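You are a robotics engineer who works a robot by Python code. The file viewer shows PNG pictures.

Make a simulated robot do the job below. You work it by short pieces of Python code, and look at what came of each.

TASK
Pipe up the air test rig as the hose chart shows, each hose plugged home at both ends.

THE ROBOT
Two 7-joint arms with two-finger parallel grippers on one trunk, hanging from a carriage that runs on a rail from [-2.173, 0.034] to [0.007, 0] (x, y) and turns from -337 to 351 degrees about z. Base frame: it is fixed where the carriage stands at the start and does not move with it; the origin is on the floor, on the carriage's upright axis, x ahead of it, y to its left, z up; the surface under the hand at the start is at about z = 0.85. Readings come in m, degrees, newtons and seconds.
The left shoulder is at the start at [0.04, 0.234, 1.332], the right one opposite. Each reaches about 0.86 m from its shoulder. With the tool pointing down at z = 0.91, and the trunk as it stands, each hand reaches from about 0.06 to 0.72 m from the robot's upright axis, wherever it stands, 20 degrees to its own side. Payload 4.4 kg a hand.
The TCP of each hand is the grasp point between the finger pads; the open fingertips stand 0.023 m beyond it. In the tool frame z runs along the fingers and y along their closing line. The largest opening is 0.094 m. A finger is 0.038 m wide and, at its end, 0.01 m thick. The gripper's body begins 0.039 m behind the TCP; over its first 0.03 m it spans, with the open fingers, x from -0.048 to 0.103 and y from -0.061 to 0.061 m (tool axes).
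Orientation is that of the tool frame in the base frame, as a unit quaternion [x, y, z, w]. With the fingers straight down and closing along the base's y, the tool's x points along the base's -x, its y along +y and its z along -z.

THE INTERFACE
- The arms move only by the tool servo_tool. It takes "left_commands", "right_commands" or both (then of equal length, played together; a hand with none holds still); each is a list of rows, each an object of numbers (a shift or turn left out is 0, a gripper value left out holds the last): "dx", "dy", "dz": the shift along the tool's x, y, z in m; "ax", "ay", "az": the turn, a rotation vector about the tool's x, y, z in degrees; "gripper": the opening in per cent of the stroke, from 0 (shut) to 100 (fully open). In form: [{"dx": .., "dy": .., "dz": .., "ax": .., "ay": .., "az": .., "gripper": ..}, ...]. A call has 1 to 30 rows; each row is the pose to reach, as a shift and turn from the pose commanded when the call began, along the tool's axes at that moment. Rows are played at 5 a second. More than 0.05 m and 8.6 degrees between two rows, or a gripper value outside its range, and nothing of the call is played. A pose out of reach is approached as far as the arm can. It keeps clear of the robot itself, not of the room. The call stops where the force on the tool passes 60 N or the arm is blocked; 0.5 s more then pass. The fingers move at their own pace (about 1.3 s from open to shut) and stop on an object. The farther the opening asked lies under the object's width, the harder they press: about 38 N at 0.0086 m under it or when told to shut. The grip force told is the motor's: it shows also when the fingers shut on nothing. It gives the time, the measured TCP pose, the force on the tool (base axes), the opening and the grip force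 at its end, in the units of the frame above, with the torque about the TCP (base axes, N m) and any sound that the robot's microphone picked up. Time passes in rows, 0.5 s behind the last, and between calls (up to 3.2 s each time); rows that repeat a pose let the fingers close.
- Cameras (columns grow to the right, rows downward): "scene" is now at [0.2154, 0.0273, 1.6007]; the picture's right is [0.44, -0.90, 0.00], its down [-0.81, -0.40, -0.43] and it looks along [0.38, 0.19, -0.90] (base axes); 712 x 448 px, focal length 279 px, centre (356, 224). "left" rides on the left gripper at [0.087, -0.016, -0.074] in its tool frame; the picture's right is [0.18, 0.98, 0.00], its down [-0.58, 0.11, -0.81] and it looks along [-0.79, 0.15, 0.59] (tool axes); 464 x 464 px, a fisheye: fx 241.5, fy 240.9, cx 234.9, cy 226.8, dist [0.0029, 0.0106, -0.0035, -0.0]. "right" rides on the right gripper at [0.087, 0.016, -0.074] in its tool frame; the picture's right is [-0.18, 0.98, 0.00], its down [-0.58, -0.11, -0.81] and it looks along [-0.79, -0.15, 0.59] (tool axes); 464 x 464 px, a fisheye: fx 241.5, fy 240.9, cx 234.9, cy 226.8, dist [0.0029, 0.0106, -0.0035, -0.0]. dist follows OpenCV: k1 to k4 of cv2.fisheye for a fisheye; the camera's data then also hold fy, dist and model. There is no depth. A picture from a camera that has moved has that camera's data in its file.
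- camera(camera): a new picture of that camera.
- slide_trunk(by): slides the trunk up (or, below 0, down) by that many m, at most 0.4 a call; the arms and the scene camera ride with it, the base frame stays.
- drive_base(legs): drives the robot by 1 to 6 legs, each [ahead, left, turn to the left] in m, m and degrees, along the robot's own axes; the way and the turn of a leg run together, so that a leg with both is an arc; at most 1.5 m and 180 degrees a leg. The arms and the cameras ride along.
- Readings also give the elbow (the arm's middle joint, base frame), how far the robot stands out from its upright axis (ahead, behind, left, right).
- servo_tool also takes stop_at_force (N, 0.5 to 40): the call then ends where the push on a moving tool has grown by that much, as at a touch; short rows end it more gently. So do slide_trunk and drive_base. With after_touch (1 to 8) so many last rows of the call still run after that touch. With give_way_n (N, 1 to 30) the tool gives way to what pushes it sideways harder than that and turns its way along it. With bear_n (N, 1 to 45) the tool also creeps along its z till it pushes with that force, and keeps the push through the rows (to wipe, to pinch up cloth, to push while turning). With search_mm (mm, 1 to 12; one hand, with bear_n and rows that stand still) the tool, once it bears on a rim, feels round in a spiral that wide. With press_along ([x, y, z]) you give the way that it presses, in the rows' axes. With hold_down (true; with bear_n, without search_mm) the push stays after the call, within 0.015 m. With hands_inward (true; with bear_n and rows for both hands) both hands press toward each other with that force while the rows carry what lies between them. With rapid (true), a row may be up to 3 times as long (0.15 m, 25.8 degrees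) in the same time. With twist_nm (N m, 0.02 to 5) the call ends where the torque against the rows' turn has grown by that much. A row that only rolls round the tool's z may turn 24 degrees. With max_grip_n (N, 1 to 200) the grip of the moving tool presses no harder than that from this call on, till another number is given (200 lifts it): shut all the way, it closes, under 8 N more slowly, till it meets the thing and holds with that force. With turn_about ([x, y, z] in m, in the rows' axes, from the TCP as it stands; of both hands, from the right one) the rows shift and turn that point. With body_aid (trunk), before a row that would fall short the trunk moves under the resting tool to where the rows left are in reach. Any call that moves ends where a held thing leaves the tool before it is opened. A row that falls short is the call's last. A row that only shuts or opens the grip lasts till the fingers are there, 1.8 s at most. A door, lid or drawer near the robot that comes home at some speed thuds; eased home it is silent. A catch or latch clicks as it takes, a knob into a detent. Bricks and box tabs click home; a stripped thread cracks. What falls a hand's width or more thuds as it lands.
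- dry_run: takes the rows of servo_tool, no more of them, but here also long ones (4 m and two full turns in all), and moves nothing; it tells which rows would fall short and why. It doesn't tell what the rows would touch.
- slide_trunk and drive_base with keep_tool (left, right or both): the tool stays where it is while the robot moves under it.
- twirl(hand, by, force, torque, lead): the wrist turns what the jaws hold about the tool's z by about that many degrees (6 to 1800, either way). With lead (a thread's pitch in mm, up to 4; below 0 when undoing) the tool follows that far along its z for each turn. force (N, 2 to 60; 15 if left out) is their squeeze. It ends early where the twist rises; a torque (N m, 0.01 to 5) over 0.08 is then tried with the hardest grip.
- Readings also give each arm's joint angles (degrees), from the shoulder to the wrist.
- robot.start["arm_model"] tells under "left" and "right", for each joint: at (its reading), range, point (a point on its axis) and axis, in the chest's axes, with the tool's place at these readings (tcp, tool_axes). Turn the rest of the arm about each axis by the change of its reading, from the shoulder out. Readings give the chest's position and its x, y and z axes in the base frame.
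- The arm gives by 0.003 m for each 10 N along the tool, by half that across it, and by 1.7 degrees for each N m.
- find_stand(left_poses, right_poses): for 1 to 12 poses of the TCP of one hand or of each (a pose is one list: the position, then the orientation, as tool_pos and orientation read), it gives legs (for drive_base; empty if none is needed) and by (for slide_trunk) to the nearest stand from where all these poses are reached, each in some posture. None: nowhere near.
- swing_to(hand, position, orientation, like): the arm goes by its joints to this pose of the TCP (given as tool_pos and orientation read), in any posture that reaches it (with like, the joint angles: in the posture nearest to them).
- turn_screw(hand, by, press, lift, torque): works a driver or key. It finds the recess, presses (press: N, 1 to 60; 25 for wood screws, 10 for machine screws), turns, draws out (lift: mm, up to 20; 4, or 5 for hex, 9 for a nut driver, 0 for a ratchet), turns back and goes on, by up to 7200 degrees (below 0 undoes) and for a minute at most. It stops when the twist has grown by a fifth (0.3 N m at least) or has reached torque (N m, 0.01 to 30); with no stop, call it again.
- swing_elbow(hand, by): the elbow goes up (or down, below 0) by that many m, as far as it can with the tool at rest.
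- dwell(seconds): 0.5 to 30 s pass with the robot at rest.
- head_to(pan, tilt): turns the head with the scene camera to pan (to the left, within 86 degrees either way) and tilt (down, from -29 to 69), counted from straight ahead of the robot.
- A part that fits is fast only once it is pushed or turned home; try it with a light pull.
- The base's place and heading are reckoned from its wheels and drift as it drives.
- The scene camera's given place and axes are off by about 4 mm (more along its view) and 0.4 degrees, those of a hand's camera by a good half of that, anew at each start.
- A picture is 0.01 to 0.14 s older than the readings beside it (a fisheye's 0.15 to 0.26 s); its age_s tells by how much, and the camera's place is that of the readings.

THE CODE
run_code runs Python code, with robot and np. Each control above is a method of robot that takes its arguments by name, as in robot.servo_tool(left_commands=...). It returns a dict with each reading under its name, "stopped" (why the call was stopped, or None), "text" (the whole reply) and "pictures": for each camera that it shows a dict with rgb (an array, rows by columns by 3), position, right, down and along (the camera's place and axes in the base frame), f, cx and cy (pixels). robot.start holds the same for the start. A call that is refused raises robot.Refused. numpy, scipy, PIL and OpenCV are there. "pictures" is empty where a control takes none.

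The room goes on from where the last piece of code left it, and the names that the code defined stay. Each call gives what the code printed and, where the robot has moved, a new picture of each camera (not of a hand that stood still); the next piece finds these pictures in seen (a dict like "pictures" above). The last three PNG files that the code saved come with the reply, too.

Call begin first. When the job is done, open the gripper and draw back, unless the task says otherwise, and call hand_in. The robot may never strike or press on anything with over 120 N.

Request:
begin()

```text
The code runs in /workdir/runs/start0.
time_s: 0.0
left_tool_pos: [0.3471, 0.3815, 1.1879]
left_orientation: [-0.001, 1.0, 0.001, 0.001]
left_wrist_force: [0.1, 0.1, 0.5]
left_moment: [0.0, -0.02, 0.0]
left_gripper_width: 0.094
left_grasp_force: 0.0
left_joint angles: [131.4, -20.3, 130.7, 133.0, 71.8, 49.0, 88.3]
left_elbow: [0.3228, 0.1254, 1.5532]
right_tool_pos: [0.6045, 0.1053, 1.2484]
right_orientation: [0.001, 1.0, -0.001, 0.0]
right_wrist_force: [-0.9, -0.3, -0.2]
right_moment: [0.0, 0.0, -0.03]
right_gripper_width: 0.094
right_grasp_force: 0.0
right_joint angles: [99.6, -8.1, -93.8, 48.8, -79.5, 92.4, -123.2]
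right_elbow: [0.4, -0.1503, 1.3902]
trunk travel left (down, up): [-0.469, 0.301]
robot x, y, heading: [0.0016, -0.0026, 0.3]
stands out: [0.658, 0.094, 0.442, 0.299]
chest position: [-0.0002, -0.0, 1.3331]
chest axes: [[1.0, 0.0, 0.0], [0.0, 1.0, 0.0], [0.0, 0.0, 1.0]]
head pan, tilt: [26.2, 64.6]
at 0 s; pictures: scene, right, left
```

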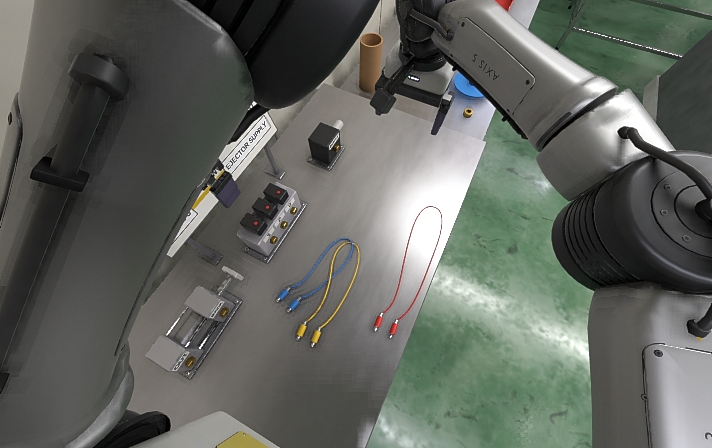

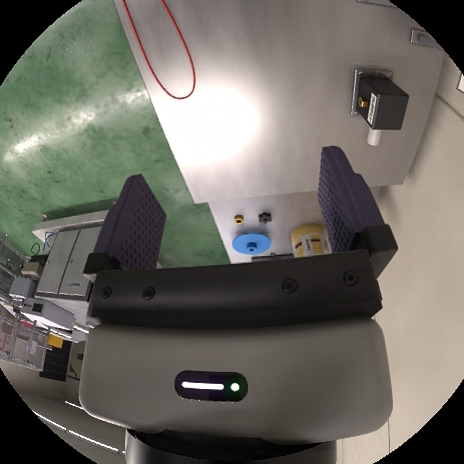

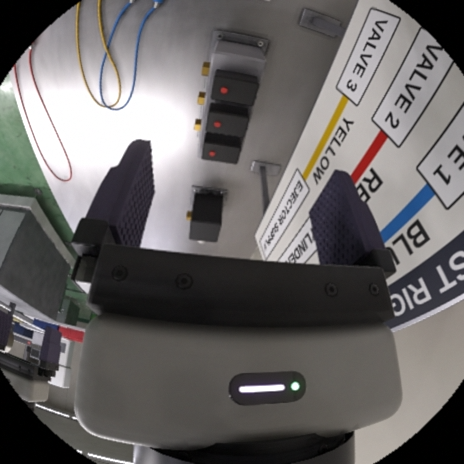

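```python
import json, cv2
from PIL import Image
for k,v in robot.start.items():
    if k not in('pictures','text'): print(k,v)
for k,p in robot.start['pictures'].items():
    print(k,{a:b for a,b in p.items() if a!='rgb'})
def save(p,name,box=None,s=2):
    im=p['rgb'] if isinstance(p,dict) else p
    im=np.asarray(im).astype(np.uint8)
    if box: im=im[box[1]:box[3],box[0]:box[2]]
    im=cv2.resize(im,None,fx=s,fy=s,interpolation=cv2.INTER_CUBIC)
    Image.fromarray(im).save(name)
P0=robot.start['pictures']
save(P0['scene'],'a.png',(130,80,470,420),4)
save(P0['left'],'b.png',None,2.5)
print([m for m in dir(robot) if not m.startswith('_')])
```

```text
stopped None
time_s 0.0
left_tool_pos [0.3471, 0.3815, 1.1879]
left_orientation [-0.001, 1.0, 0.001, 0.001]
left_wrist_force [0.1, 0.1, 0.5]
left_moment [0.0, -0.02, 0.0]
left_gripper_width 0.094
left_grasp_force 0.0
left_joint angles [131.4, -20.3, 130.7, 133.0, 71.8, 49.0, 88.3]
left_elbow [0.3228, 0.1254, 1.5532]
right_tool_pos [0.6045, 0.1053, 1.2484]
right_orientation [0.001, 1.0, -0.001, 0.0]
right_wrist_force [-0.9, -0.3, -0.2]
right_moment [0.0, 0.0, -0.03]
right_gripper_width 0.094
right_grasp_force 0.0
right_joint angles [99.6, -8.1, -93.8, 48.8, -79.5, 92.4, -123.2]
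right_elbow [0.4, -0.1503, 1.3902]
trunk travel left (down, up) [-0.469, 0.301]
robot x, y, heading [0.0016, -0.0026, 0.3]
stands out [0.658, 0.094, 0.442, 0.299]
chest position [-0.0002, -0.0, 1.3331]
chest axes [[1.0, 0.0, 0.0], [0.0, 1.0, 0.0], [0.0, 0.0, 1.0]]
head pan, tilt [26.2, 64.6]
arm_model {'left': {'at': [131.37, -20.28, 130.67, 133.0, 71.83, 49.05, 88.34], 'range': [[-66.0, 170.0], [-23.0, 147.0], [-147.0, 147.0], [2.0, 144.0], [-164.0, 164.0], [-115.0, 115.0], [-172.0, 172.0]], 'point': [[0.04, 0.1614, 0.0], [0.04, 0.2343, 0.0], [0.1191, 0.1954, 0.0697], [0.3233, 0.1268, 0.2223], [0.3506, 0.2129, 0.1617], [0.346, 0.3804, 0.0171], [0.3461, 0.3805, -0.0379]], 'axis': [[0.0, -1.0, 0.0], [-0.6609, 0.0, 0.7504], [-0.7039, 0.3466, -0.62], [-0.3318, 0.6113, 0.7185], [0.0209, -0.7567, 0.6534], [-0.9996, -0.0297, -0.0024], [-0.0024, -0.0027, 1.0]], 'slides': [False, False, False, False, False, False, False], 'tcp': [0.3463, 0.3808, -0.1449], 'tool_axes': [[-1.0, -0.0006, -0.0024], [-0.0006, 1.0, 0.0027], [0.0024, 0.0027, -1.0]]}, 'right': {'at': [99.6, -8.13, -93.77, 48.81, -79.47, 92.42, -123.17], 'range': [[-66.0, 170.0], [-23.0, 147.0], [-147.0, 147.0], [2.0, 144.0], [-164.0, 164.0], [-115.0, 115.0], [-172.0, 172.0]], 'point': [[0.04, -0.1614, 0.0], [0.04, -0.2344, 0.0], [0.1497, -0.2185, 0.0186], [0.4015, -0.1505, 0.0591], [0.4841, -0.0804, 0.0692], [0.605, 0.1047, 0.0786], [0.605, 0.1047, 0.0236]], 'axis': [[0.0, -1.0, 0.0], [0.1668, 0.0, -0.986], [0.9761, 0.1413, 0.1651], [-0.1756, 0.0651, 0.9823], [0.5464, 0.8364, 0.0423], [-0.8372, 0.5469, 0.0001], [0.0, 0.0002, -1.0]], 'slides': [False, False, False, False, False, False, False], 'tcp': [0.605, 0.1047, -0.0834], 'tool_axes': [[-1.0, -0.0003, 0.0], [-0.0003, 1.0, 0.0002], [0.0, 0.0002, -1.0]]}}
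scene {'position': array([0.2154, 0.0273, 1.6007]), 'right': array([ 0.4423, -0.8969,  0.    ]), 'down': array([-0.8101, -0.3995, -0.4291]), 'along': array([ 0.3849,  0.1898, -0.9033]), 'f': 279.1, 'cx': 356.0, 'cy': 224.0, 'age_s': 0.081}
right {'position': array([0.5168, 0.1207, 1.3225]), 'right': array([0.184 , 0.983 , 0.0016]), 'down': array([ 0.5812, -0.1101,  0.8064]), 'along': array([ 0.7927, -0.1475, -0.5915]), 'f': 241.5, 'cx': 234.9, 'cy': 226.8, 'fy': 240.9, 'dist': array([ 0.0029,  0.0106, -0.0035, -0.    ]), 'model': 'fisheye', 'age_s': 0.201}
left {'position': array([0.2597, 0.3641, 1.2619]), 'right': array([-0.1827,  0.9832,  0.0021]), 'down': array([0.5797, 0.106 , 0.8079]), 'along': array([ 0.7941,  0.1488, -0.5893]), 'f': 241.5, 'cx': 234.9, 'cy': 226.8, 'fy': 240.9, 'dist': array([ 0.0029,  0.0106, -0.0035, -0.    ]), 'model': 'fisheye', 'age_s': 0.18}
['Refused', 'start']
at 0 s; pictures: a.png, b.png
```

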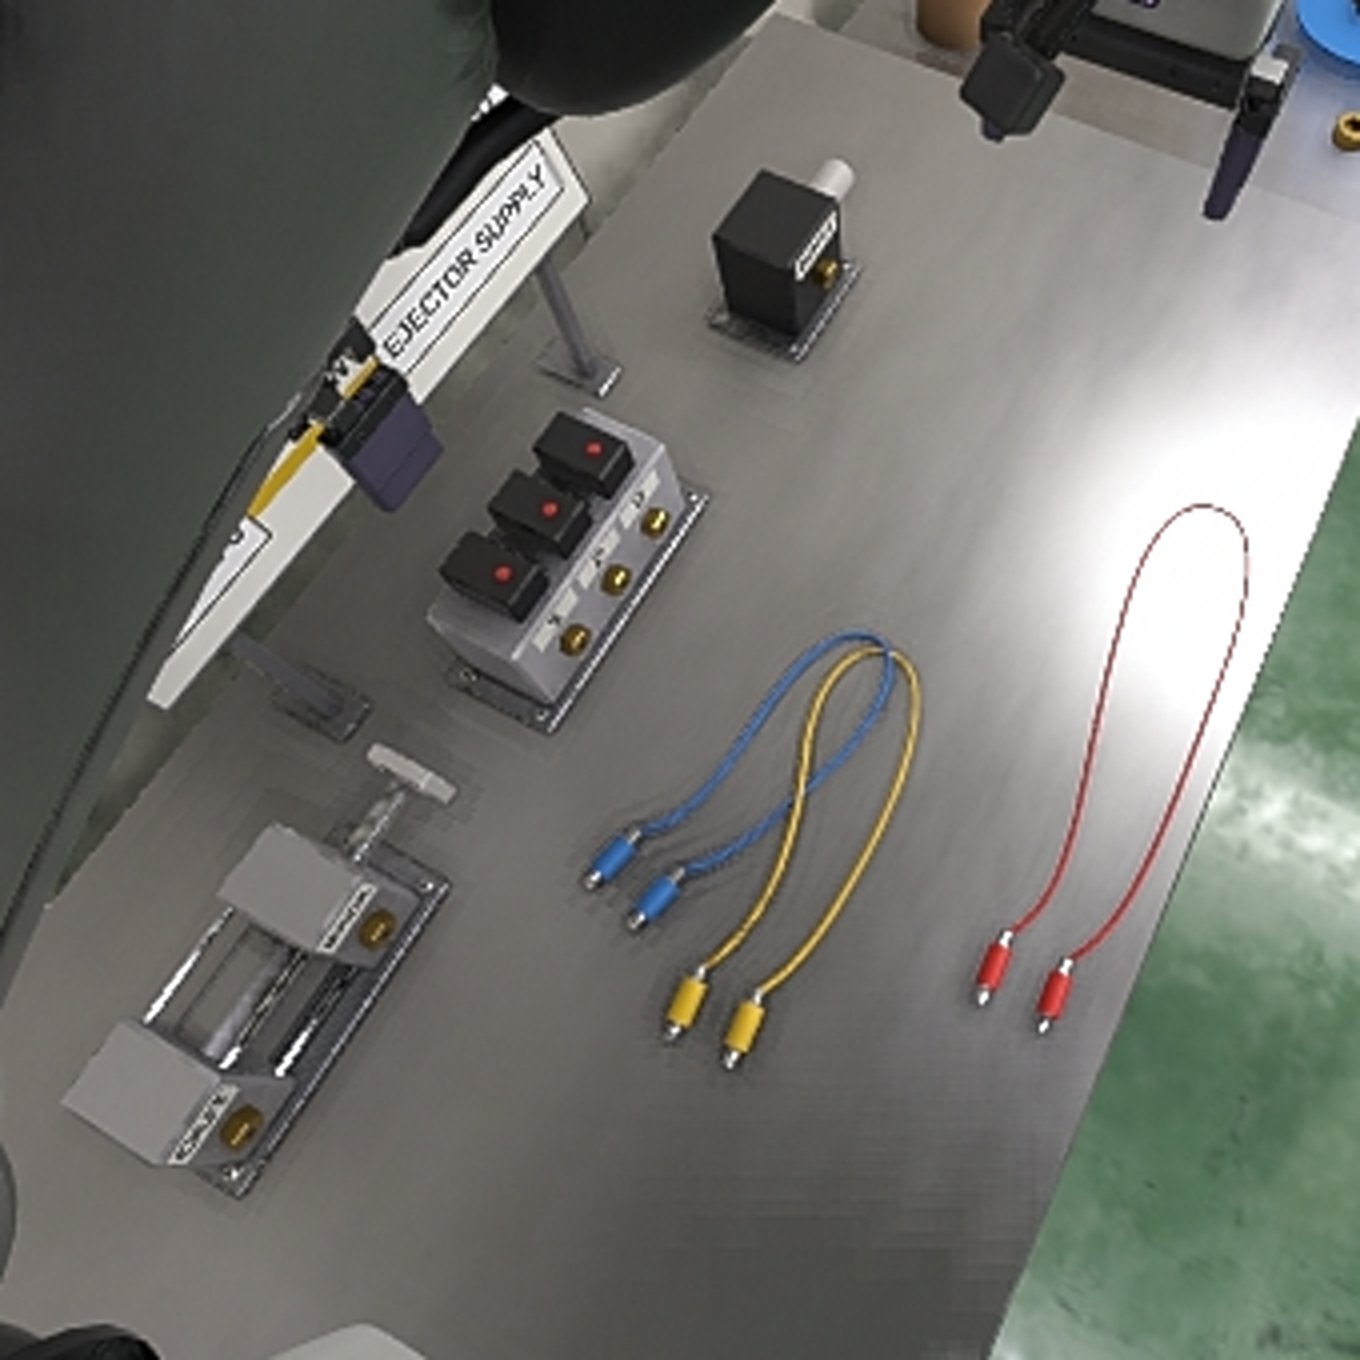

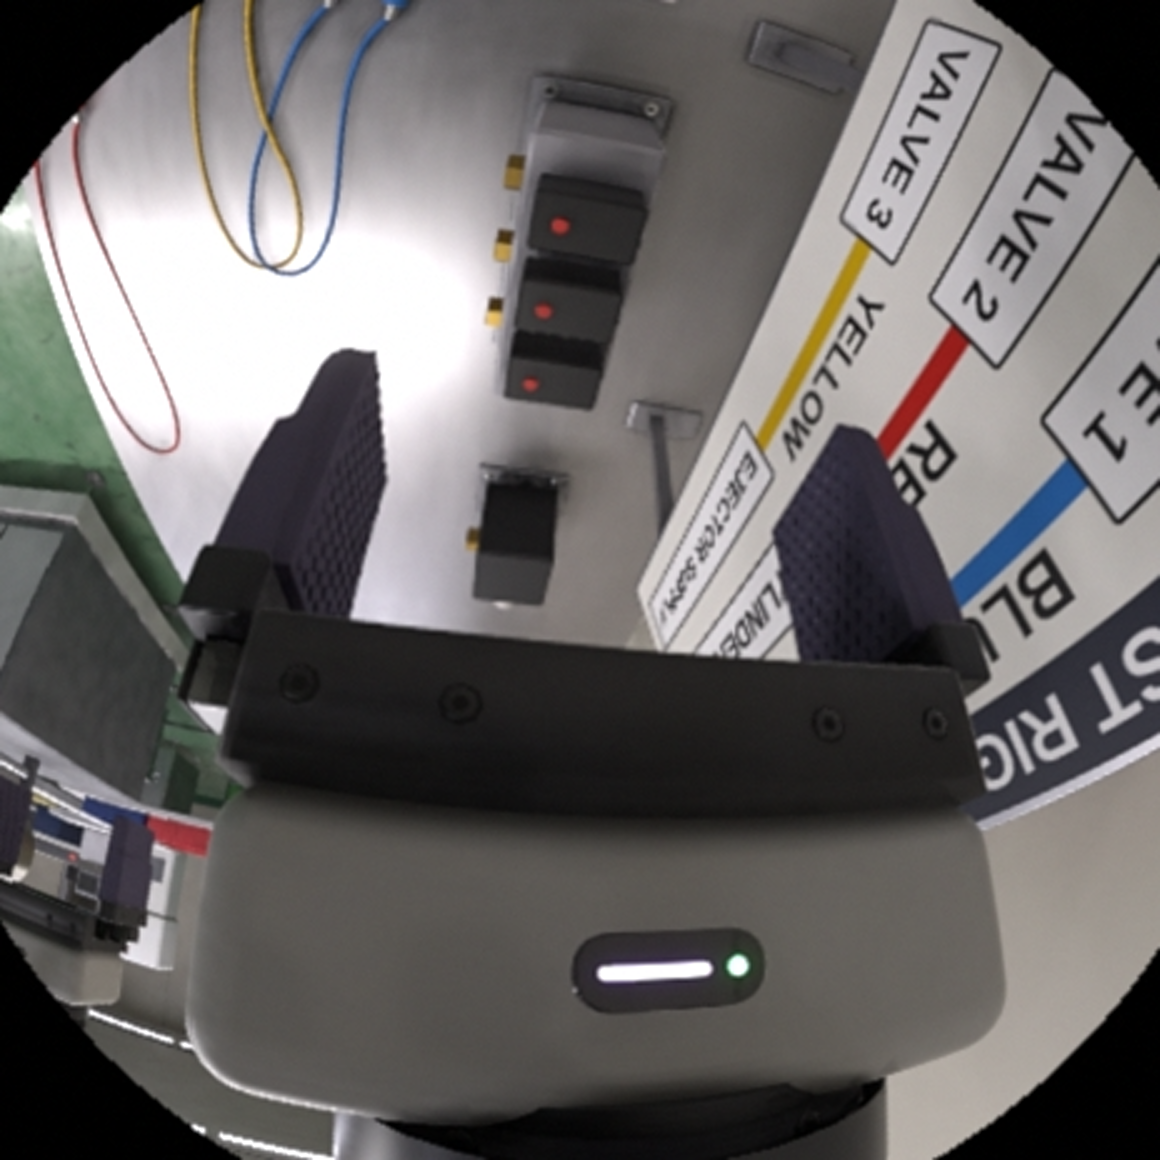

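```python
from scipy.spatial.transform import Rotation as Rot
np.set_printoptions(precision=4,suppress=True,linewidth=150)
def axes(p):
    M=np.array([p['right'],p['down'],p['along']],float).T
    U,_,Vt=np.linalg.svd(M); return U@Vt
def ray(p,u,v):
    x=(u-p['cx'])/p['f']; y=(v-p['cy'])/p.get('fy',p['f'])
    if p.get('model')=='fisheye':
        td=np.hypot(x,y); th=td; k=p['dist']
        for _ in range(12):
            th=td/(1+k[0]*th**2+k[1]*th**4+k[2]*th**6+k[3]*th**8)
        s=np.sin(th)/max(td,1e-9); d=np.array([x*s,y*s,np.cos(th)])
    else:
        d=np.array([x,y,1.]); d/=np.linalg.norm(d)
    return np.array(p['position'],float),axes(p)@d
def proj(p,X):
    X=np.asarray(X,float); c=(X-np.array(p['position']))@axes(p)
    if p.get('model')=='fisheye':
        r=np.hypot(c[...,0],c[...,1]); th=np.arctan2(r,c[...,2]); k=p['dist']
        td=th*(1+k[0]*th**2+k[1]*th**4+k[2]*th**6+k[3]*th**8); s=td/np.maximum(r,1e-9)
        return np.stack([p['cx']+p['f']*c[...,0]*s,p['cy']+p['fy']*c[...,1]*s],-1)
    z=np.where(c[...,2]>1e-6,c[...,2],1e-6)
    return np.stack([p['cx']+p['f']*c[...,0]/z,p['cy']+p['f']*c[...,1]/z],-1)
def onz(p,u,v,z):
    o,d=ray(p,u,v); return o+d*(z-o[2])/d[2]
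def onplane(p,u,v,X0,n):
    o,d=ray(p,u,v); return o+d*np.dot(np.array(X0)-o,n)/np.dot(d,n)
def tri(obs):
    A=np.zeros((3,3)); b=np.zeros(3); rs=[ray(*o) for o in obs]
    for o,d in rs:
        M=np.eye(3)-np.outer(d,d); A+=M; b+=M@o
    X=np.linalg.solve(A,b)
    return X,[round(float(np.linalg.norm(np.cross(X-o,d)))*1000,1) for o,d in rs]
def ortho(p,O,ex,ey,w,h,res):
    # image on plane centred O; ex to the right, ey downward
    nx,ny=int(w/res),int(h/res)
    a=(np.arange(nx)-nx/2)*res; b=(np.arange(ny)-ny/2)*res
    X=np.array(O)+a[None,:,None]*np.array(ex)+b[:,None,None]*np.array(ey)
    uv=proj(p,X).astype(np.float32)
    return cv2.remap(np.asarray(p['rgb']).astype(np.uint8),uv[...,0],uv[...,1],cv2.INTER_CUBIC)
def top(p,x0,x1,y0,y1,z,res=0.001,grid=0.05):
    im=ortho(p,[(x0+x1)/2,(y0+y1)/2,z],[1,0,0],[0,-1,0],x1-x0,y1-y0,res).copy()
    if grid:
        ov=im.copy()
        for x in np.arange(np.ceil(x0/grid)*grid,x1,grid):
            u=int(round((x-x0)/res)); cv2.line(ov,(u,0),(u,im.shape[0]),(0,255,255),1); cv2.putText(im,'%.2f'%x,(u+2,12),0,0.4,(255,0,255),1)
        for y in np.arange(np.ceil(y0/grid)*grid,y1,grid):
            v=int(round((y1-y)/res)); cv2.line(ov,(0,v),(im.shape[1],v),(0,255,255),1); cv2.putText(im,'%.2f'%y,(2,v-2),0,0.4,(255,0,255),1)
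        im=cv2.addWeighted(im,0.8,ov,0.2,0)
    return im
def pin(p,look,up=(0,0,1),fov=60,n=900):
    o=np.array(p['position']); z=np.array(look)-o; z/=np.linalg.norm(z)
    x=np.cross(z,up); x/=np.linalg.norm(x); y=np.cross(z,x)
    w=2*np.tan(np.radians(fov/2))
    return ortho(p,o+z,x,y,w,w,w/n)
def sv(im,name): Image.fromarray(im).save(name)
sv(top(P0['scene'],-0.2,0.9,-0.15,0.7,0.85,0.001),'a.png')
sv(top(P0['left'],-0.2,0.9,-0.15,0.7,0.85,0.001),'b.png')
S=P0['scene'];Lp=P0['left']
def s4(u,v): return (S,130+(u+.5)/4-.5,80+(v+.5)/4-.5)
def l25(u,v): return (Lp,(u+.5)/2.5-.5,(v+.5)/2.5-.5)
for a,b in [((503,573),(560,226)),((550,509),(543,311)),((594,449),(531,384)),((573,640),(512,174)),((617,578),(502,247)),((656,521),(492,313)),((826,270),(472,540)),((384,352),(748,428)),((160,705),(905,-20))]:
    print(tri([s4(*a),l25(*b)]))
```

```text
(array([0.3668, 0.3719, 0.9956]), [2.1, 2.1])
(array([0.4158, 0.3715, 0.9936]), [3.0, 3.0])
(array([0.4654, 0.3718, 0.9908]), [3.5, 3.5])
(array([0.3651, 0.3427, 0.9269]), [1.3, 1.3])
(array([0.4154, 0.3425, 0.9221]), [3.0, 3.0])
(array([0.4636, 0.3414, 0.9219]), [3.7, 3.7])
(array([0.7142, 0.3407, 0.9131]), [6.1, 6.1])
(array([0.4386, 0.4835, 1.0451]), [11.8, 11.8])
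(array([0.2158, 0.4653, 1.037 ]), [2.7, 2.7])
at 0 s; pictures: a.png, b.png
```

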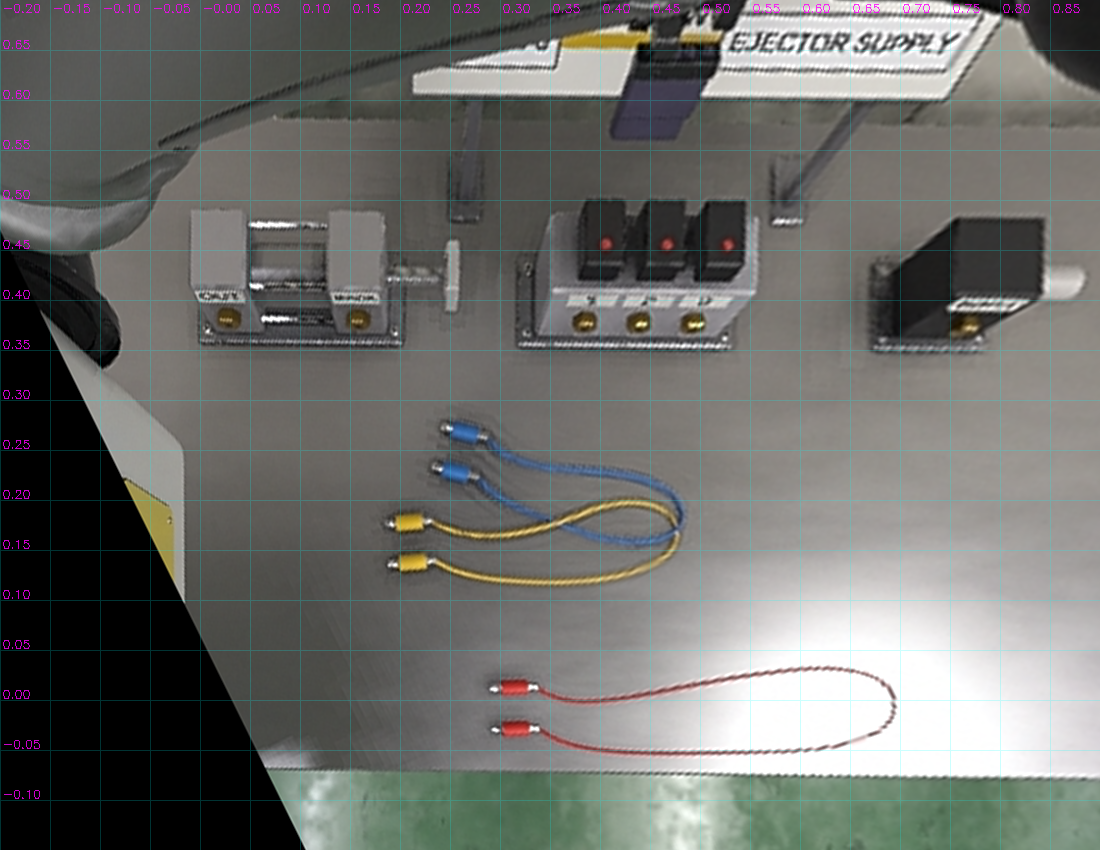

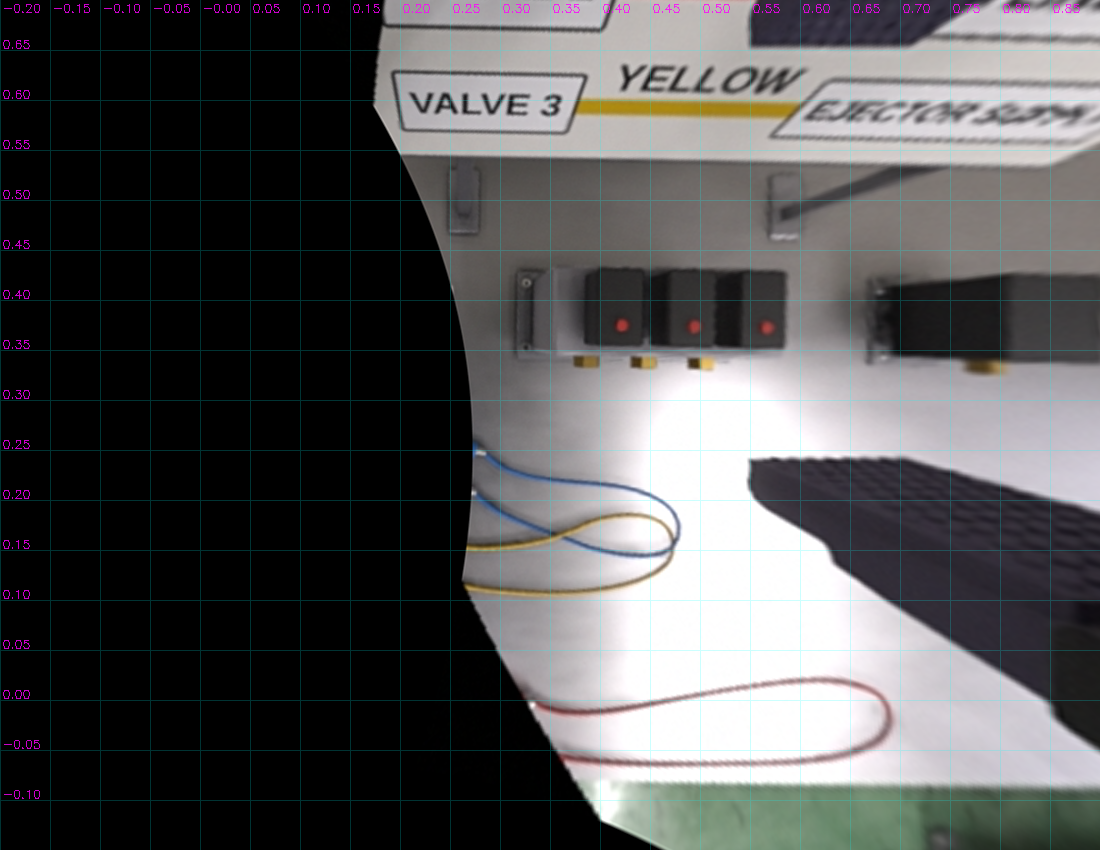

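```python
ims=[]
for pan,tilt in [(80,35),(35,20),(-20,30),(-80,40),(85,68),(-60,68)]:
    r=robot.head_to(pan=pan,tilt=tilt)
    pics=r['pictures']
    if 'scene' not in pics: pics=robot.camera(camera='scene')['pictures']
    ims.append(pics['scene']['rgb']); print(pan,tilt,pics['scene']['position'],r['time_s'],r['stopped'])
sv(np.vstack([np.hstack(ims[i:i+2]) for i in (0,2,4)]).astype(np.uint8),'a.png')
print(r['text'])
```

```text
80 35 [0.1755 0.0877 1.6405] 1.6 None
35 20 [0.2373 0.054  1.6647] 3.1 None
-20 30 [ 0.246  -0.0312  1.6483] 4.8 None
-80 40 [ 0.175  -0.0846  1.6328] 6.5 None
85 68 [0.1651 0.057  1.5971] 9.4 None
-60 68 [ 0.1887 -0.0496  1.5971] 12.1 None
time_s: 12.1
left_tool_pos: [0.3471, 0.3815, 1.1879]
left_orientation: [-0.001, 1.0, 0.001, 0.001]
left_wrist_force: [0.2, -0.1, -0.2]
left_moment: [0.03, 0.02, 0.02]
left_gripper_width: 0.094
left_grasp_force: 0.1
left_joint angles: [131.4, -20.3, 130.7, 133.0, 71.8, 49.0, 88.3]
left_elbow: [0.3228, 0.1254, 1.5532]
right_tool_pos: [0.6045, 0.1054, 1.2484]
right_orientation: [0.001, 1.0, -0.001, 0.0]
right_wrist_force: [0.5, 1.5, -0.3]
right_moment: [-0.01, 0.0, 0.01]
right_gripper_width: 0.094
right_grasp_force: 0.0
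right_joint angles: [99.6, -8.1, -93.8, 48.8, -79.5, 92.4, -123.2]
right_elbow: [0.4, -0.1503, 1.3902]
trunk travel left (down, up): [-0.469, 0.301]
robot x, y, heading: [0.0016, -0.0026, 0.3]
stands out: [0.658, 0.094, 0.442, 0.299]
chest position: [-0.0002, -0.0, 1.3331]
chest axes: [[1.0, 0.0, 0.0], [0.0, 1.0, 0.0], [0.0, 0.0, 1.0]]
head pan, tilt: [-60.0, 68.1]
at 12 s; pictures: scene, a.png
```

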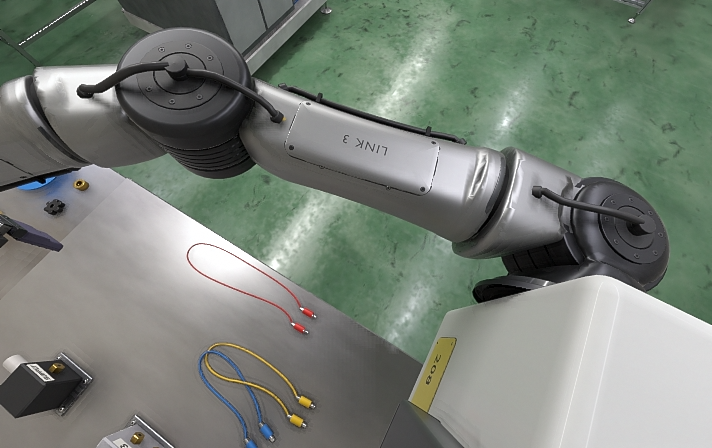

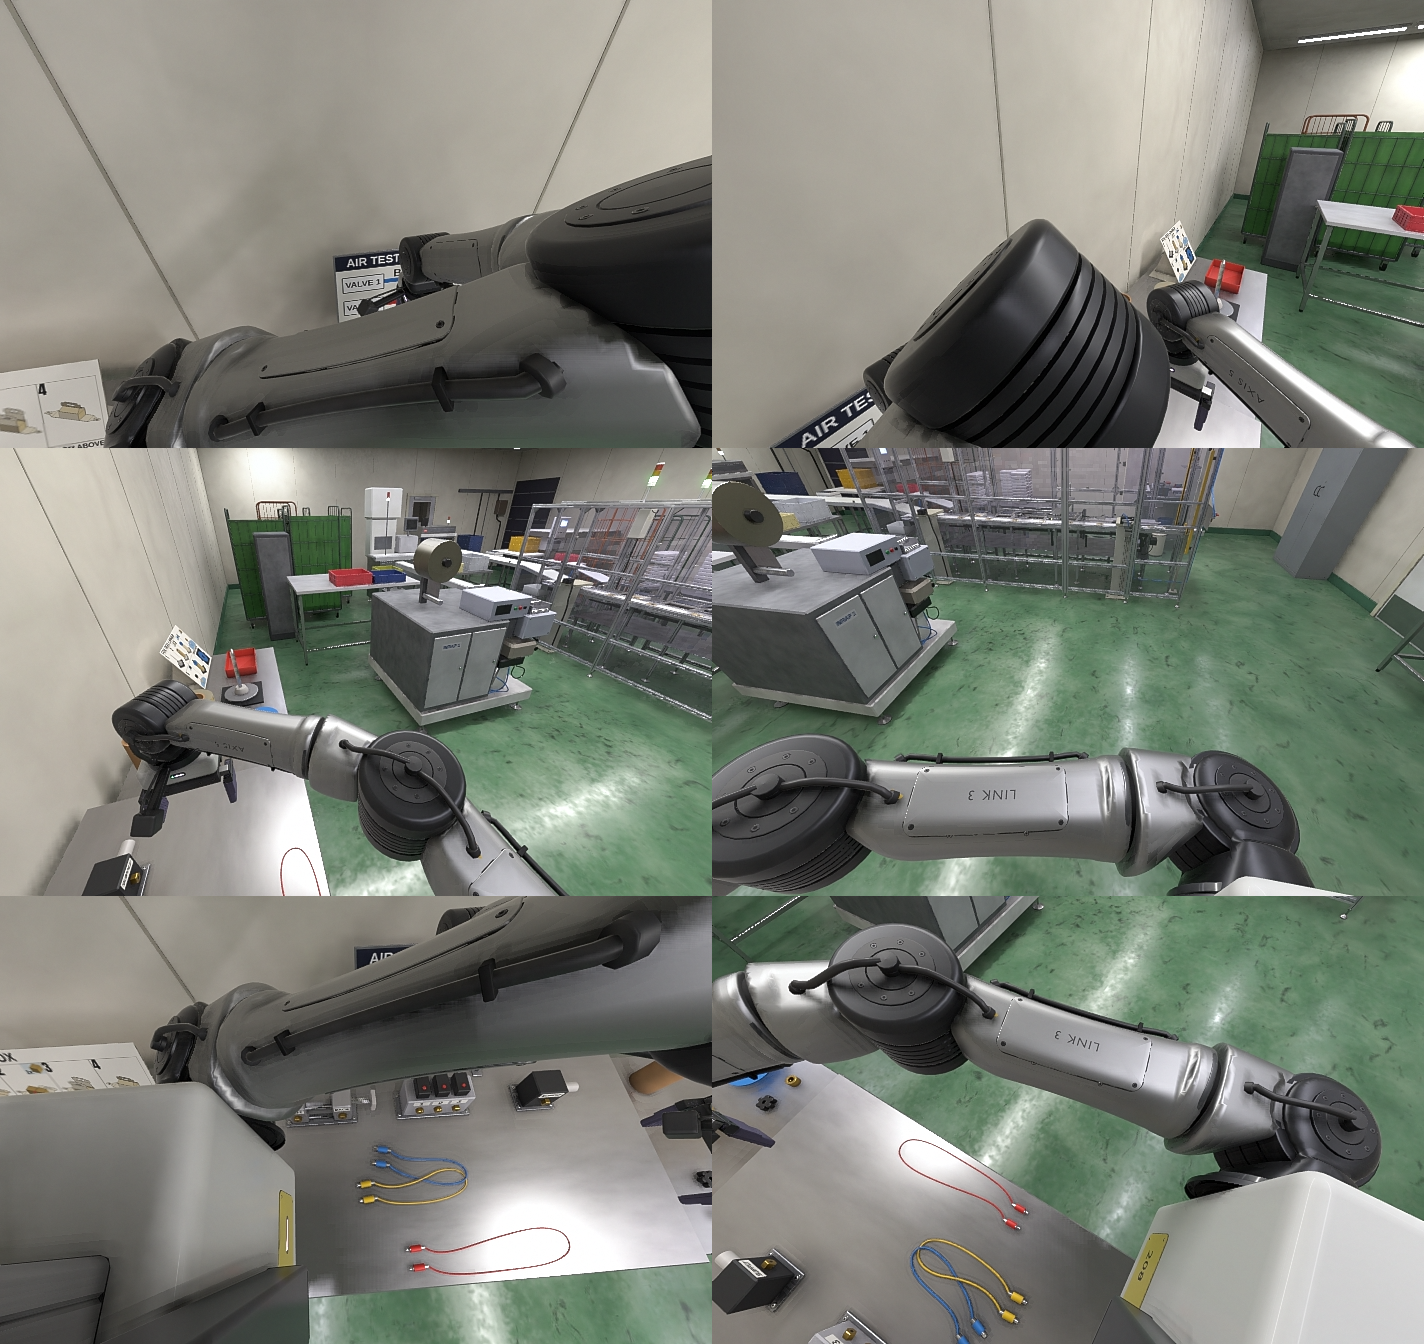

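```python
from scipy.optimize import least_squares
from scipy.spatial.transform import Slerp
AM=robot.start['arm_model']
ST=dict(r)
def upd(r):
    for k,v in r.items():
        if k not in('pictures',): ST[k]=v
    return r
def chest():
    return np.array(ST['chest position']),np.array(ST['chest axes']).T
def fk(h,q,C=None):
    m=AM[h]; R=np.eye(3); t=np.zeros(3); pts=[]
    for i in range(7):
        a=np.array(m['axis'][i]); a/=np.linalg.norm(a); p=np.array(m['point'][i])
        pts.append(R@p+t)
        Ri=Rot.from_rotvec(a*np.radians(q[i]-m['at'][i])).as_matrix()
        t=R@(p-Ri@p)+t; R=R@Ri
    c,A=C if C is not None else chest()
    T=A@(R@np.array(m['tcp'])+t)+c; O=A@R@np.array(m['tool_axes']).T
    return T,O,np.array([A@p+c for p in pts])
def ik(h,pos,O,q0,C=None,w=0.0005):
    rg=np.array(AM[h]['range'],float)
    def f(q):
        T,Oq,_=fk(h,q,C)
        return np.r_[(T-pos)*100,Rot.from_matrix(Oq@O.T).as_rotvec()*20,(q-q0)*w]
    s=least_squares(f,np.clip(q0,rg[:,0]+2.1,rg[:,1]-2.1),bounds=(rg[:,0]+2,rg[:,1]-2))
    return s.x,np.linalg.norm(f(s.x)[:6])
def pose(h):
    return np.array(ST[h+'_tool_pos']),Rot.from_quat(ST[h+'_orientation']).as_matrix()
def ori(yaw,tilt):
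    # fingers lean toward heading yaw (deg) by tilt from straight down; camera side (+x) toward yaw and up
    f=np.array([np.cos(np.radians(yaw)),np.sin(np.radians(yaw)),0]); u=np.array([0,0,1.]); t=np.radians(tilt)
    z=f*np.sin(t)-u*np.cos(t); x=f*np.cos(t)+u*np.sin(t)
    return np.array([x,np.cross(z,x),z]).T
def quat(O): return [float(v) for v in Rot.from_matrix(O).as_quat()]
def Cat(x,head,z=1.333): return np.array([x,-x*0.0156,z]),Rot.from_euler('z',head,degrees=True).as_matrix()
for h in('left','right'):
    T,O,pts=fk(h,ST[h+'_joint angles']); print(T,pts[3])
    T,O,pts=fk(h,[0]*7); print(T,O,pts)
rng=np.random.default_rng(0)
def sols(h,pos,O,C,n=25):
    rg=np.array(AM[h]['range'],float); out=[]
    for i in range(n):
        q,e=ik(h,np.array(pos),O,rng.uniform(rg[:,0],rg[:,1])*0.8,C)
        if e<0.05:
            mar=np.min(np.minimum(q-rg[:,0],rg[:,1]-q)); out.append((mar,q,fk(h,q,C)[2][3]))
    out.sort(key=lambda t:-t[0]); return out
for head in (30,60,90):
  C=Cat(0,head)
  for nm,pos,O in [('pickY',[0.21,0.14,0.87],ori(180,40)),('pickR',[0.31,-0.03,0.87],ori(180,40)),('v2',[0.415,0.31,0.92],ori(90,40)),('ej',[0.714,0.31,0.92],ori(90,40)),('out',[0.05,0.31,0.92],ori(90,40))]:
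    s=sols('right',pos,O,C,10)
    print(head,nm,len(s),[(round(m),np.round(q).astype(int).tolist(),np.round(e,2).tolist()) for m,q,e in s[:2]])
```

```text
[0.3462 0.3807 1.1883] [0.323  0.1267 1.5555]
[0.04   0.2344 0.4711] [[-1.      0.0001  0.0002]
 [ 0.0001  1.      0.0001]
 [-0.0002  0.0001 -1.    ]] [[0.0398 0.1614 1.3331]
 [0.0398 0.2343 1.3331]
 [0.0398 0.2344 1.2207]
 [0.0712 0.2344 0.9586]
 [0.0399 0.2344 0.8544]
 [0.0399 0.2344 0.6331]
 [0.04   0.2344 0.5781]]
[0.6052 0.1043 1.2496] [ 0.4013 -0.1507  1.3922]
[ 0.0398 -0.2345  0.4711] [[-1.     -0.0001 -0.0001]
 [-0.0001  1.     -0.0002]
 [ 0.0001 -0.0002 -1.    ]] [[ 0.0398 -0.1614  1.3331]
 [ 0.0398 -0.2344  1.3331]
 [ 0.0398 -0.2344  1.2207]
 [ 0.0712 -0.2344  0.9586]
 [ 0.0399 -0.2344  0.8544]
 [ 0.0398 -0.2345  0.6331]
 [ 0.0398 -0.2345  0.5781]]
30 pickY 7 [(43, [41, 22, -89, 101, -99, 70, -78], [0.41, -0.16, 1.06]), (21, [18, 16, -60, 101, 64, -94, 94], [0.3, -0.19, 0.99])]
30 pickR 7 [(34, [47, 50, -97, 110, -89, 64, -98], [0.45, -0.32, 1.15]), (34, [30, 49, -75, 110, -96, 77, -98], [0.41, -0.34, 1.1])]
30 v2 6 [(23, [75, 14, -118, 87, -141, 25, 49], [0.49, -0.06, 1.22]), (22, [34, 12, -58, 87, -142, 56, -5], [0.37, -0.12, 1.03])]
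30 ej 0 []
30 out 5 [(2, [-25, -21, -53, 101, -19, -62, 160], [-0.03, -0.11, 1.02]), (2, [-20, -18, -56, 101, 162, 64, -13], [-0.01, -0.11, 1.0])]
60 pickY 7 [(26, [40, 49, -96, 118, -106, 44, -59], [0.53, -0.06, 1.12]), (26, [42, 48, -98, 118, 74, -43, 121], [0.54, -0.06, 1.13])]
60 pickR 9 [(21, [44, 75, -115, 123, -92, 30, -91], [0.57, -0.19, 1.23]), (21, [13, 76, -79, 123, -95, 39, -92], [0.55, -0.23, 1.21])]
60 v2 8 [(24, [27, 49, -59, 111, 28, -47, -148], [0.52, -0.1, 1.1]), (14, [11, 38, -35, 111, -150, 56, 12], [0.45, -0.12, 1.04])]
60 ej 10 [(58, [50, 53, -72, 60, -74, 32, -44], [0.57, -0.05, 1.18]), (58, [52, 53, -76, 60, -71, 31, -45], [0.57, -0.05, 1.19])]
60 out 5 [(30, [35, 9, -95, 112, -3, -85, -109], [0.35, 0.09, 1.02]), (30, [40, 8, -100, 112, -1, -85, -103], [0.36, 0.11, 1.04])]
90 pickY 7 [(15, [-41, 41, -12, 129, -120, 59, -72], [0.48, -0.12, 1.1]), (15, [-37, 51, -22, 129, -121, 49, -65], [0.52, -0.08, 1.12])]
90 pickR 7 [(21, [-42, 81, -57, 123, 86, 4, 84], [0.6, -0.0, 1.26]), (18, [24, 81, -129, 123, -88, -15, -97], [0.6, 0.06, 1.25])]
90 v2 9 [(19, [1, 84, -59, 125, -13, -41, -83], [0.6, 0.06, 1.27]), (16, [-28, 12, 26, 125, -148, 64, -15], [0.33, -0.11, 1.0])]
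90 ej 9 [(45, [-21, 40, 41, 78, -108, 59, -47], [0.49, -0.03, 1.07]), (34, [-32, 52, 31, 78, -93, 44, -43], [0.54, -0.05, 1.13])]
90 out 8 [(19, [15, 25, -74, 125, -18, -94, -107], [0.37, 0.14, 0.99]), (19, [5, 22, -64, 125, -22, -91, -117], [0.35, 0.09, 0.98])]
at 12 s; pictures: none, as the robot has not moved
```

```python
def rows_to(h,wps,grip=None,step=0.03,astep=6.0,start=None):
    p0,O0=start if start is not None else pose(h)
    rows=[]; p,O=p0,O0
    for (p1,O1) in wps:
        p1=np.array(p1,float); O1=O if O1 is None else O1
        rv=Rot.from_matrix(O.T@O1).as_rotvec()
        n=max(1,int(np.ceil(np.linalg.norm(p1-p)/step)),int(np.ceil(np.degrees(np.linalg.norm(rv))/astep)))
        for i in range(1,n+1):
            s=i/n; pi=p+(p1-p)*s; Oi=O@Rot.from_rotvec(rv*s).as_matrix()
            d=O0.T@(pi-p0); a=np.degrees(Rot.from_matrix(O0.T@Oi).as_rotvec())
            row=dict(zip(['dx','dy','dz','ax','ay','az'],map(float,np.r_[d,a])))
            if grip is not None: row['gripper']=grip
            rows.append(row)
        p,O=p1,O1
    return rows
def brief(r,h=None):
    for hh in ([h] if h else ['left','right']):
        O=Rot.from_quat(r[hh+'_orientation']).as_matrix()
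        print(hh,'t',r['time_s'],'pos',r[hh+'_tool_pos'],'z',O[:,2].round(3),'x',O[:,0].round(3),'F',r[hh+'_wrist_force'],'M',r[hh+'_moment'],'w',r[hh+'_gripper_width'],'g',r[hh+'_grasp_force'],'q',r[hh+'_joint angles'],'elb',r[hh+'_elbow'])
    if r.get('stopped'): print('STOPPED',r['stopped'])
    extra={k:v for k,v in r.items() if k not in robot.start and k not in('pictures','text')}
    if extra: print('extra',extra)
    known=tuple(k+':' for k in robot.start)
    ex=[l for l in r['text'].split('\n') if l.strip() and not l.startswith(known)]
    if ex: print('txt',ex)
def go(h,wps,grip=None,step=0.03,astep=6.0,quiet=False,**kw):
    if isinstance(wps,tuple): wps=[wps]
    rows=rows_to(h,wps,grip,step,astep)
    assert len(rows)<=30,len(rows)
    if len(rows)<30 and 'stop_at_force' not in kw: rows.append(rows[-1])
    r=upd(robot.servo_tool(**{h+'_commands':rows},**kw))
    if not quiet: brief(r,h)
    return r
def dry(h,wps,step=0.03,astep=6.0):
    if isinstance(wps,tuple): wps=[wps]
    r=robot.dry_run(**{h+'_commands':rows_to(h,wps,None,step,astep)}); print(r['text']); return r
dry('right',([0.42,-0.22,1.2],None))
dry('left',([0.36,0.13,1.2],None))
r=go('right',([0.42,-0.22,1.2],None))
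r=go('left',([0.36,0.13,1.2],None))
r=upd(robot.head_to(pan=60,tilt=45))
```

```text
every row is in reach
left hand would fall short: row 2, 3, 4, 5, 6, 7, 8, 9 (row 2: the arm would meet the robot's body; short by 0.006 m and 0.0 degrees; another posture of the arm reaches the last pose; with body_aid the robot looks for a place from which the rows are in reach)
right t 15.3 pos [0.425, -0.2194, 1.1967] z [ 0.  0. -1.] x [-1.     0.002  0.   ] F [0.9, -0.8, -0.5] M [0.02, -0.02, 0.03] w 0.094 g 0.0 q [99.9, 53.3, -97.0, 124.2, -84.6, 87.4, -109.6] elb [0.2892, -0.5148, 1.3702]
extra {"right joints allow a turn about the tool's z of": [280.0, -60.0]}
txt ["right joints allow a turn about the tool's z of: [280.0, -60.0]"]
left t 16.6 pos [0.3476, 0.3351, 1.1887] z [ 0.002  0.004 -1.   ] x [-1.    -0.004 -0.002] F [-0.8, -0.3, -0.1] M [-0.03, -0.01, 0.03] w 0.094 g 0.0 q [141.7, -18.7, 145.2, 135.8, 65.6, 37.8, 100.0] elb [0.2814, 0.1293, 1.601]
extra {'left hand out of reach, approached as far as the arm can': "row 2 (row 2: the arm would meet the robot's body; short by 0.009 m and 0.0 degrees)", "left joints allow a turn about the tool's z of": [270.0, 0.0]}
txt ["left hand out of reach, approached as far as the arm can: row 2 (row 2: the arm would meet the robot's body; short by 0.009 m and 0.0 degrees)", "left joints allow a turn about the tool's z of: [270.0, 0.0]"]
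at 19 s; pictures: scene, right, left
```

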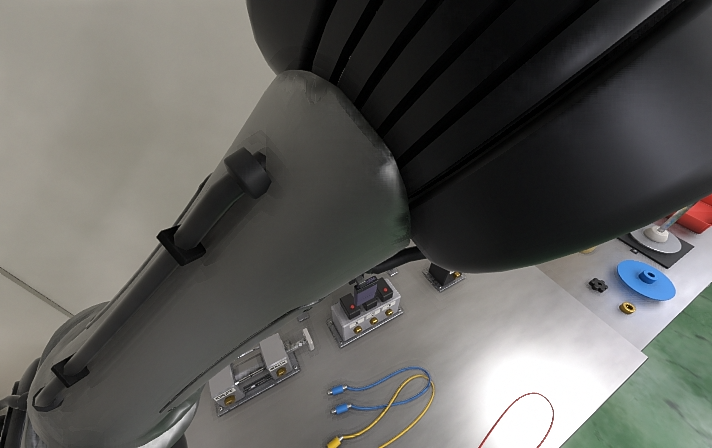

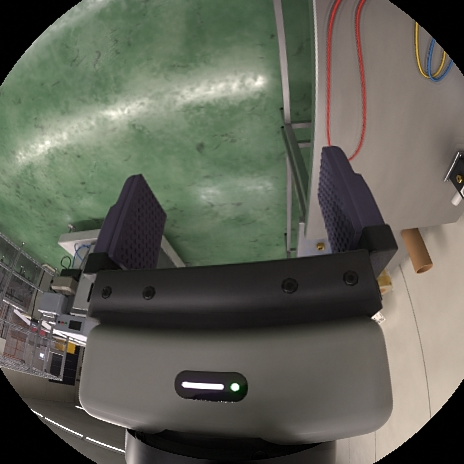

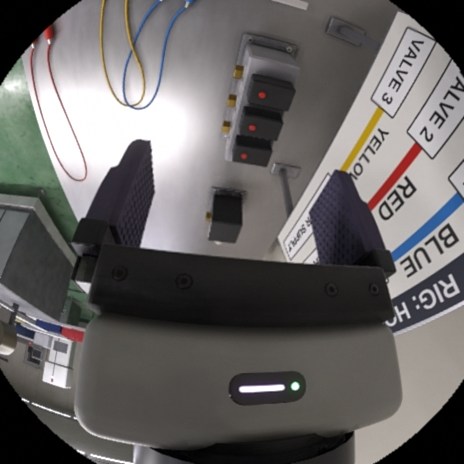

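```python
r=upd(robot.drive_base(legs=[[0,0,-45]])); brief(r)
r=upd(robot.slide_trunk(by=0.1)); print(r['text'])
C=chest()
A=C[1]
for p in ([0.40,0.12,-0.15],[0.35,0.15,-0.2]):
    s=sols('left',C[0]+A@np.array(p),A@ori(180,0),C,25)
    for m,q,e in s[:8]: print(p,round(m),np.round(q).astype(int).tolist(),np.round(A.T@(e-C[0]),2).tolist())
```

```text
left t 21.5 pos [0.484, 0.003, 1.1894] z [ 0.003  0.001 -1.   ] x [-0.726  0.688 -0.001] F [-0.7, 0.1, 0.0] M [-0.03, -0.04, -0.02] w 0.094 g 0.0 q [141.7, -18.7, 145.2, 135.8, 65.5, 37.9, 99.9] elb [0.2975, -0.0998, 1.5982]
right t 21.5 pos [0.1573, -0.4512, 1.1979] z [ 0.  0. -1.] x [-0.726  0.688  0.   ] F [-0.6, -0.4, 0.4] M [0.0, -0.01, -0.01] w 0.094 g 0.1 q [99.8, 53.3, -97.1, 124.2, -84.7, 87.3, -109.6] elb [-0.1477, -0.5688, 1.3721]
time_s: 23.3
left_tool_pos: [0.4832, 0.0026, 1.2897]
left_orientation: [0.37, 0.929, 0.001, 0.001]
left_wrist_force: [-0.6, -0.1, 0.2]
left_moment: [-0.02, -0.01, 0.0]
left_gripper_width: 0.094
left_grasp_force: 0.1
left_joint angles: [141.9, -18.8, 145.2, 135.8, 65.3, 38.0, 100.2]
left_elbow: [0.2963, -0.0976, 1.7]
right_tool_pos: [0.156, -0.4509, 1.2962]
right_orientation: [0.37, 0.929, 0.0, 0.0]
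right_wrist_force: [-0.4, 0.3, 0.1]
right_moment: [0.02, -0.01, -0.01]
right_gripper_width: 0.094
right_grasp_force: 0.0
right_joint angles: [100.0, 53.3, -97.2, 124.2, -84.6, 87.4, -109.6]
right_elbow: [-0.1478, -0.5675, 1.47]
trunk travel left (down, up): [-0.569, 0.201]
robot x, y, heading: [0.0008, -0.0016, -43.7]
stands out: [0.473, 0.094, 0.395, 0.586]
chest position: [-0.0008, -0.0001, 1.4315]
chest axes: [[0.7247, -0.689, -0.0001], [0.689, 0.7247, 0.0], [0.0001, 0.0, 1.0]]
head pan, tilt: [60.0, 45.1]
[0.4, 0.12, -0.15] 18 [112, 35, -114, 126, -81, 71, -95] [0.34, 0.43, 0.11]
[0.4, 0.12, -0.15] 18 [117, 33, -119, 126, 101, -67, 84] [0.34, 0.42, 0.13]
[0.4, 0.12, -0.15] 18 [102, 38, -102, 126, 95, -81, 86] [0.35, 0.44, 0.06]
[0.4, 0.12, -0.15] 18 [87, 38, -85, 126, 90, -94, 87] [0.35, 0.44, -0.01]
[0.4, 0.12, -0.15] 17 [83, 38, -80, 126, 89, -98, 87] [0.35, 0.44, -0.03]
[0.4, 0.12, -0.15] 16 [82, 38, -79, 126, -91, 99, -93] [0.35, 0.44, -0.04]
[0.4, 0.12, -0.15] 12 [78, 37, -74, 126, 87, -103, 87] [0.35, 0.44, -0.06]
[0.4, 0.12, -0.15] 8 [73, 36, -68, 126, 85, -107, 87] [0.35, 0.43, -0.08]
[0.35, 0.15, -0.2] 8 [94, 44, -103, 136, -95, 81, -88] [0.33, 0.47, 0.02]
[0.35, 0.15, -0.2] 8 [78, 45, -85, 136, -98, 94, -89] [0.32, 0.48, -0.06]
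[0.35, 0.15, -0.2] 8 [102, 42, -112, 136, 87, -74, 93] [0.33, 0.46, 0.05]
[0.35, 0.15, -0.2] 8 [73, 44, -78, 136, 81, -98, 90] [0.32, 0.47, -0.08]
[0.35, 0.15, -0.2] 2 [-62, 145, 51, 136, -89, 59, -87] [0.33, 0.43, 0.13]
[0.35, 0.15, -0.2] 2 [56, 39, -60, 136, 76, -113, 87] [0.3, 0.45, -0.16]
[0.35, 0.15, -0.2] 2 [56, 39, -60, 136, 76, -113, 87] [0.3, 0.45, -0.16]
[0.35, 0.15, -0.2] 2 [56, 39, -60, 136, -104, 113, -93] [0.3, 0.45, -0.16]
at 23 s; pictures: scene, right, left
```

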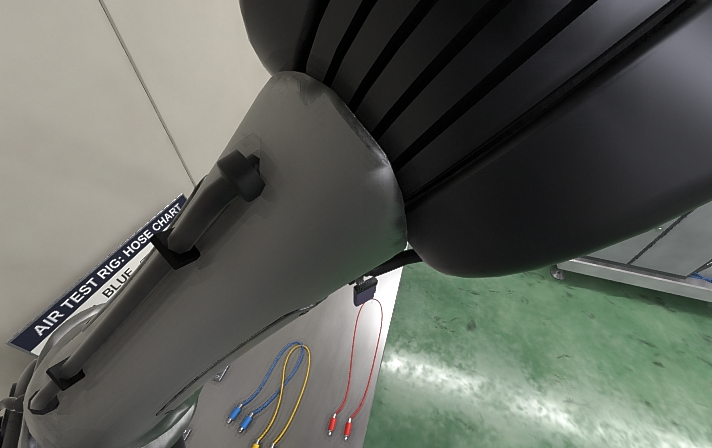

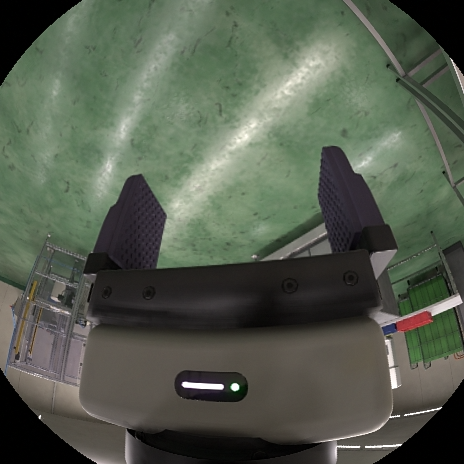

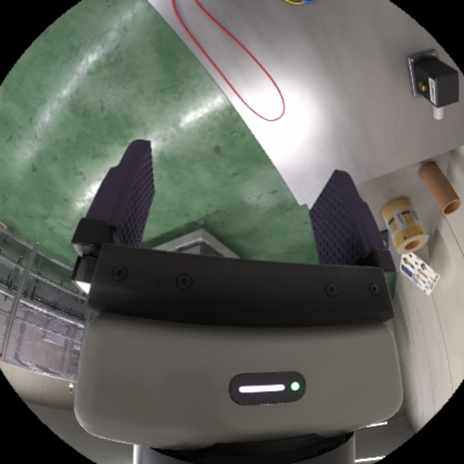

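```python
r=upd(robot.drive_base(legs=[[0,0,-25]]))
r=upd(robot.slide_trunk(by=0.1))
C=chest();A=C[1]
tp=C[0]+A@np.array([0.42,0.15,-0.15]); O=A@ori(180,0)
q,e=ik('left',tp,O,np.array([90,38,-88,122,90,-90,87.]),C); print(q,e)
try:
    r=upd(robot.swing_to(hand='left',position=tp.tolist(),orientation=quat(O),like=q.tolist())); brief(r)
except robot.Refused as ex: print('refused',ex)
```

```text
[ 90.3194  42.8161 -88.2356 123.3634  91.2912 -91.5206  80.5841] 6.908810845218505e-06
refused it found no way there; nothing moved
at 27 s; pictures: scene, right, left
```

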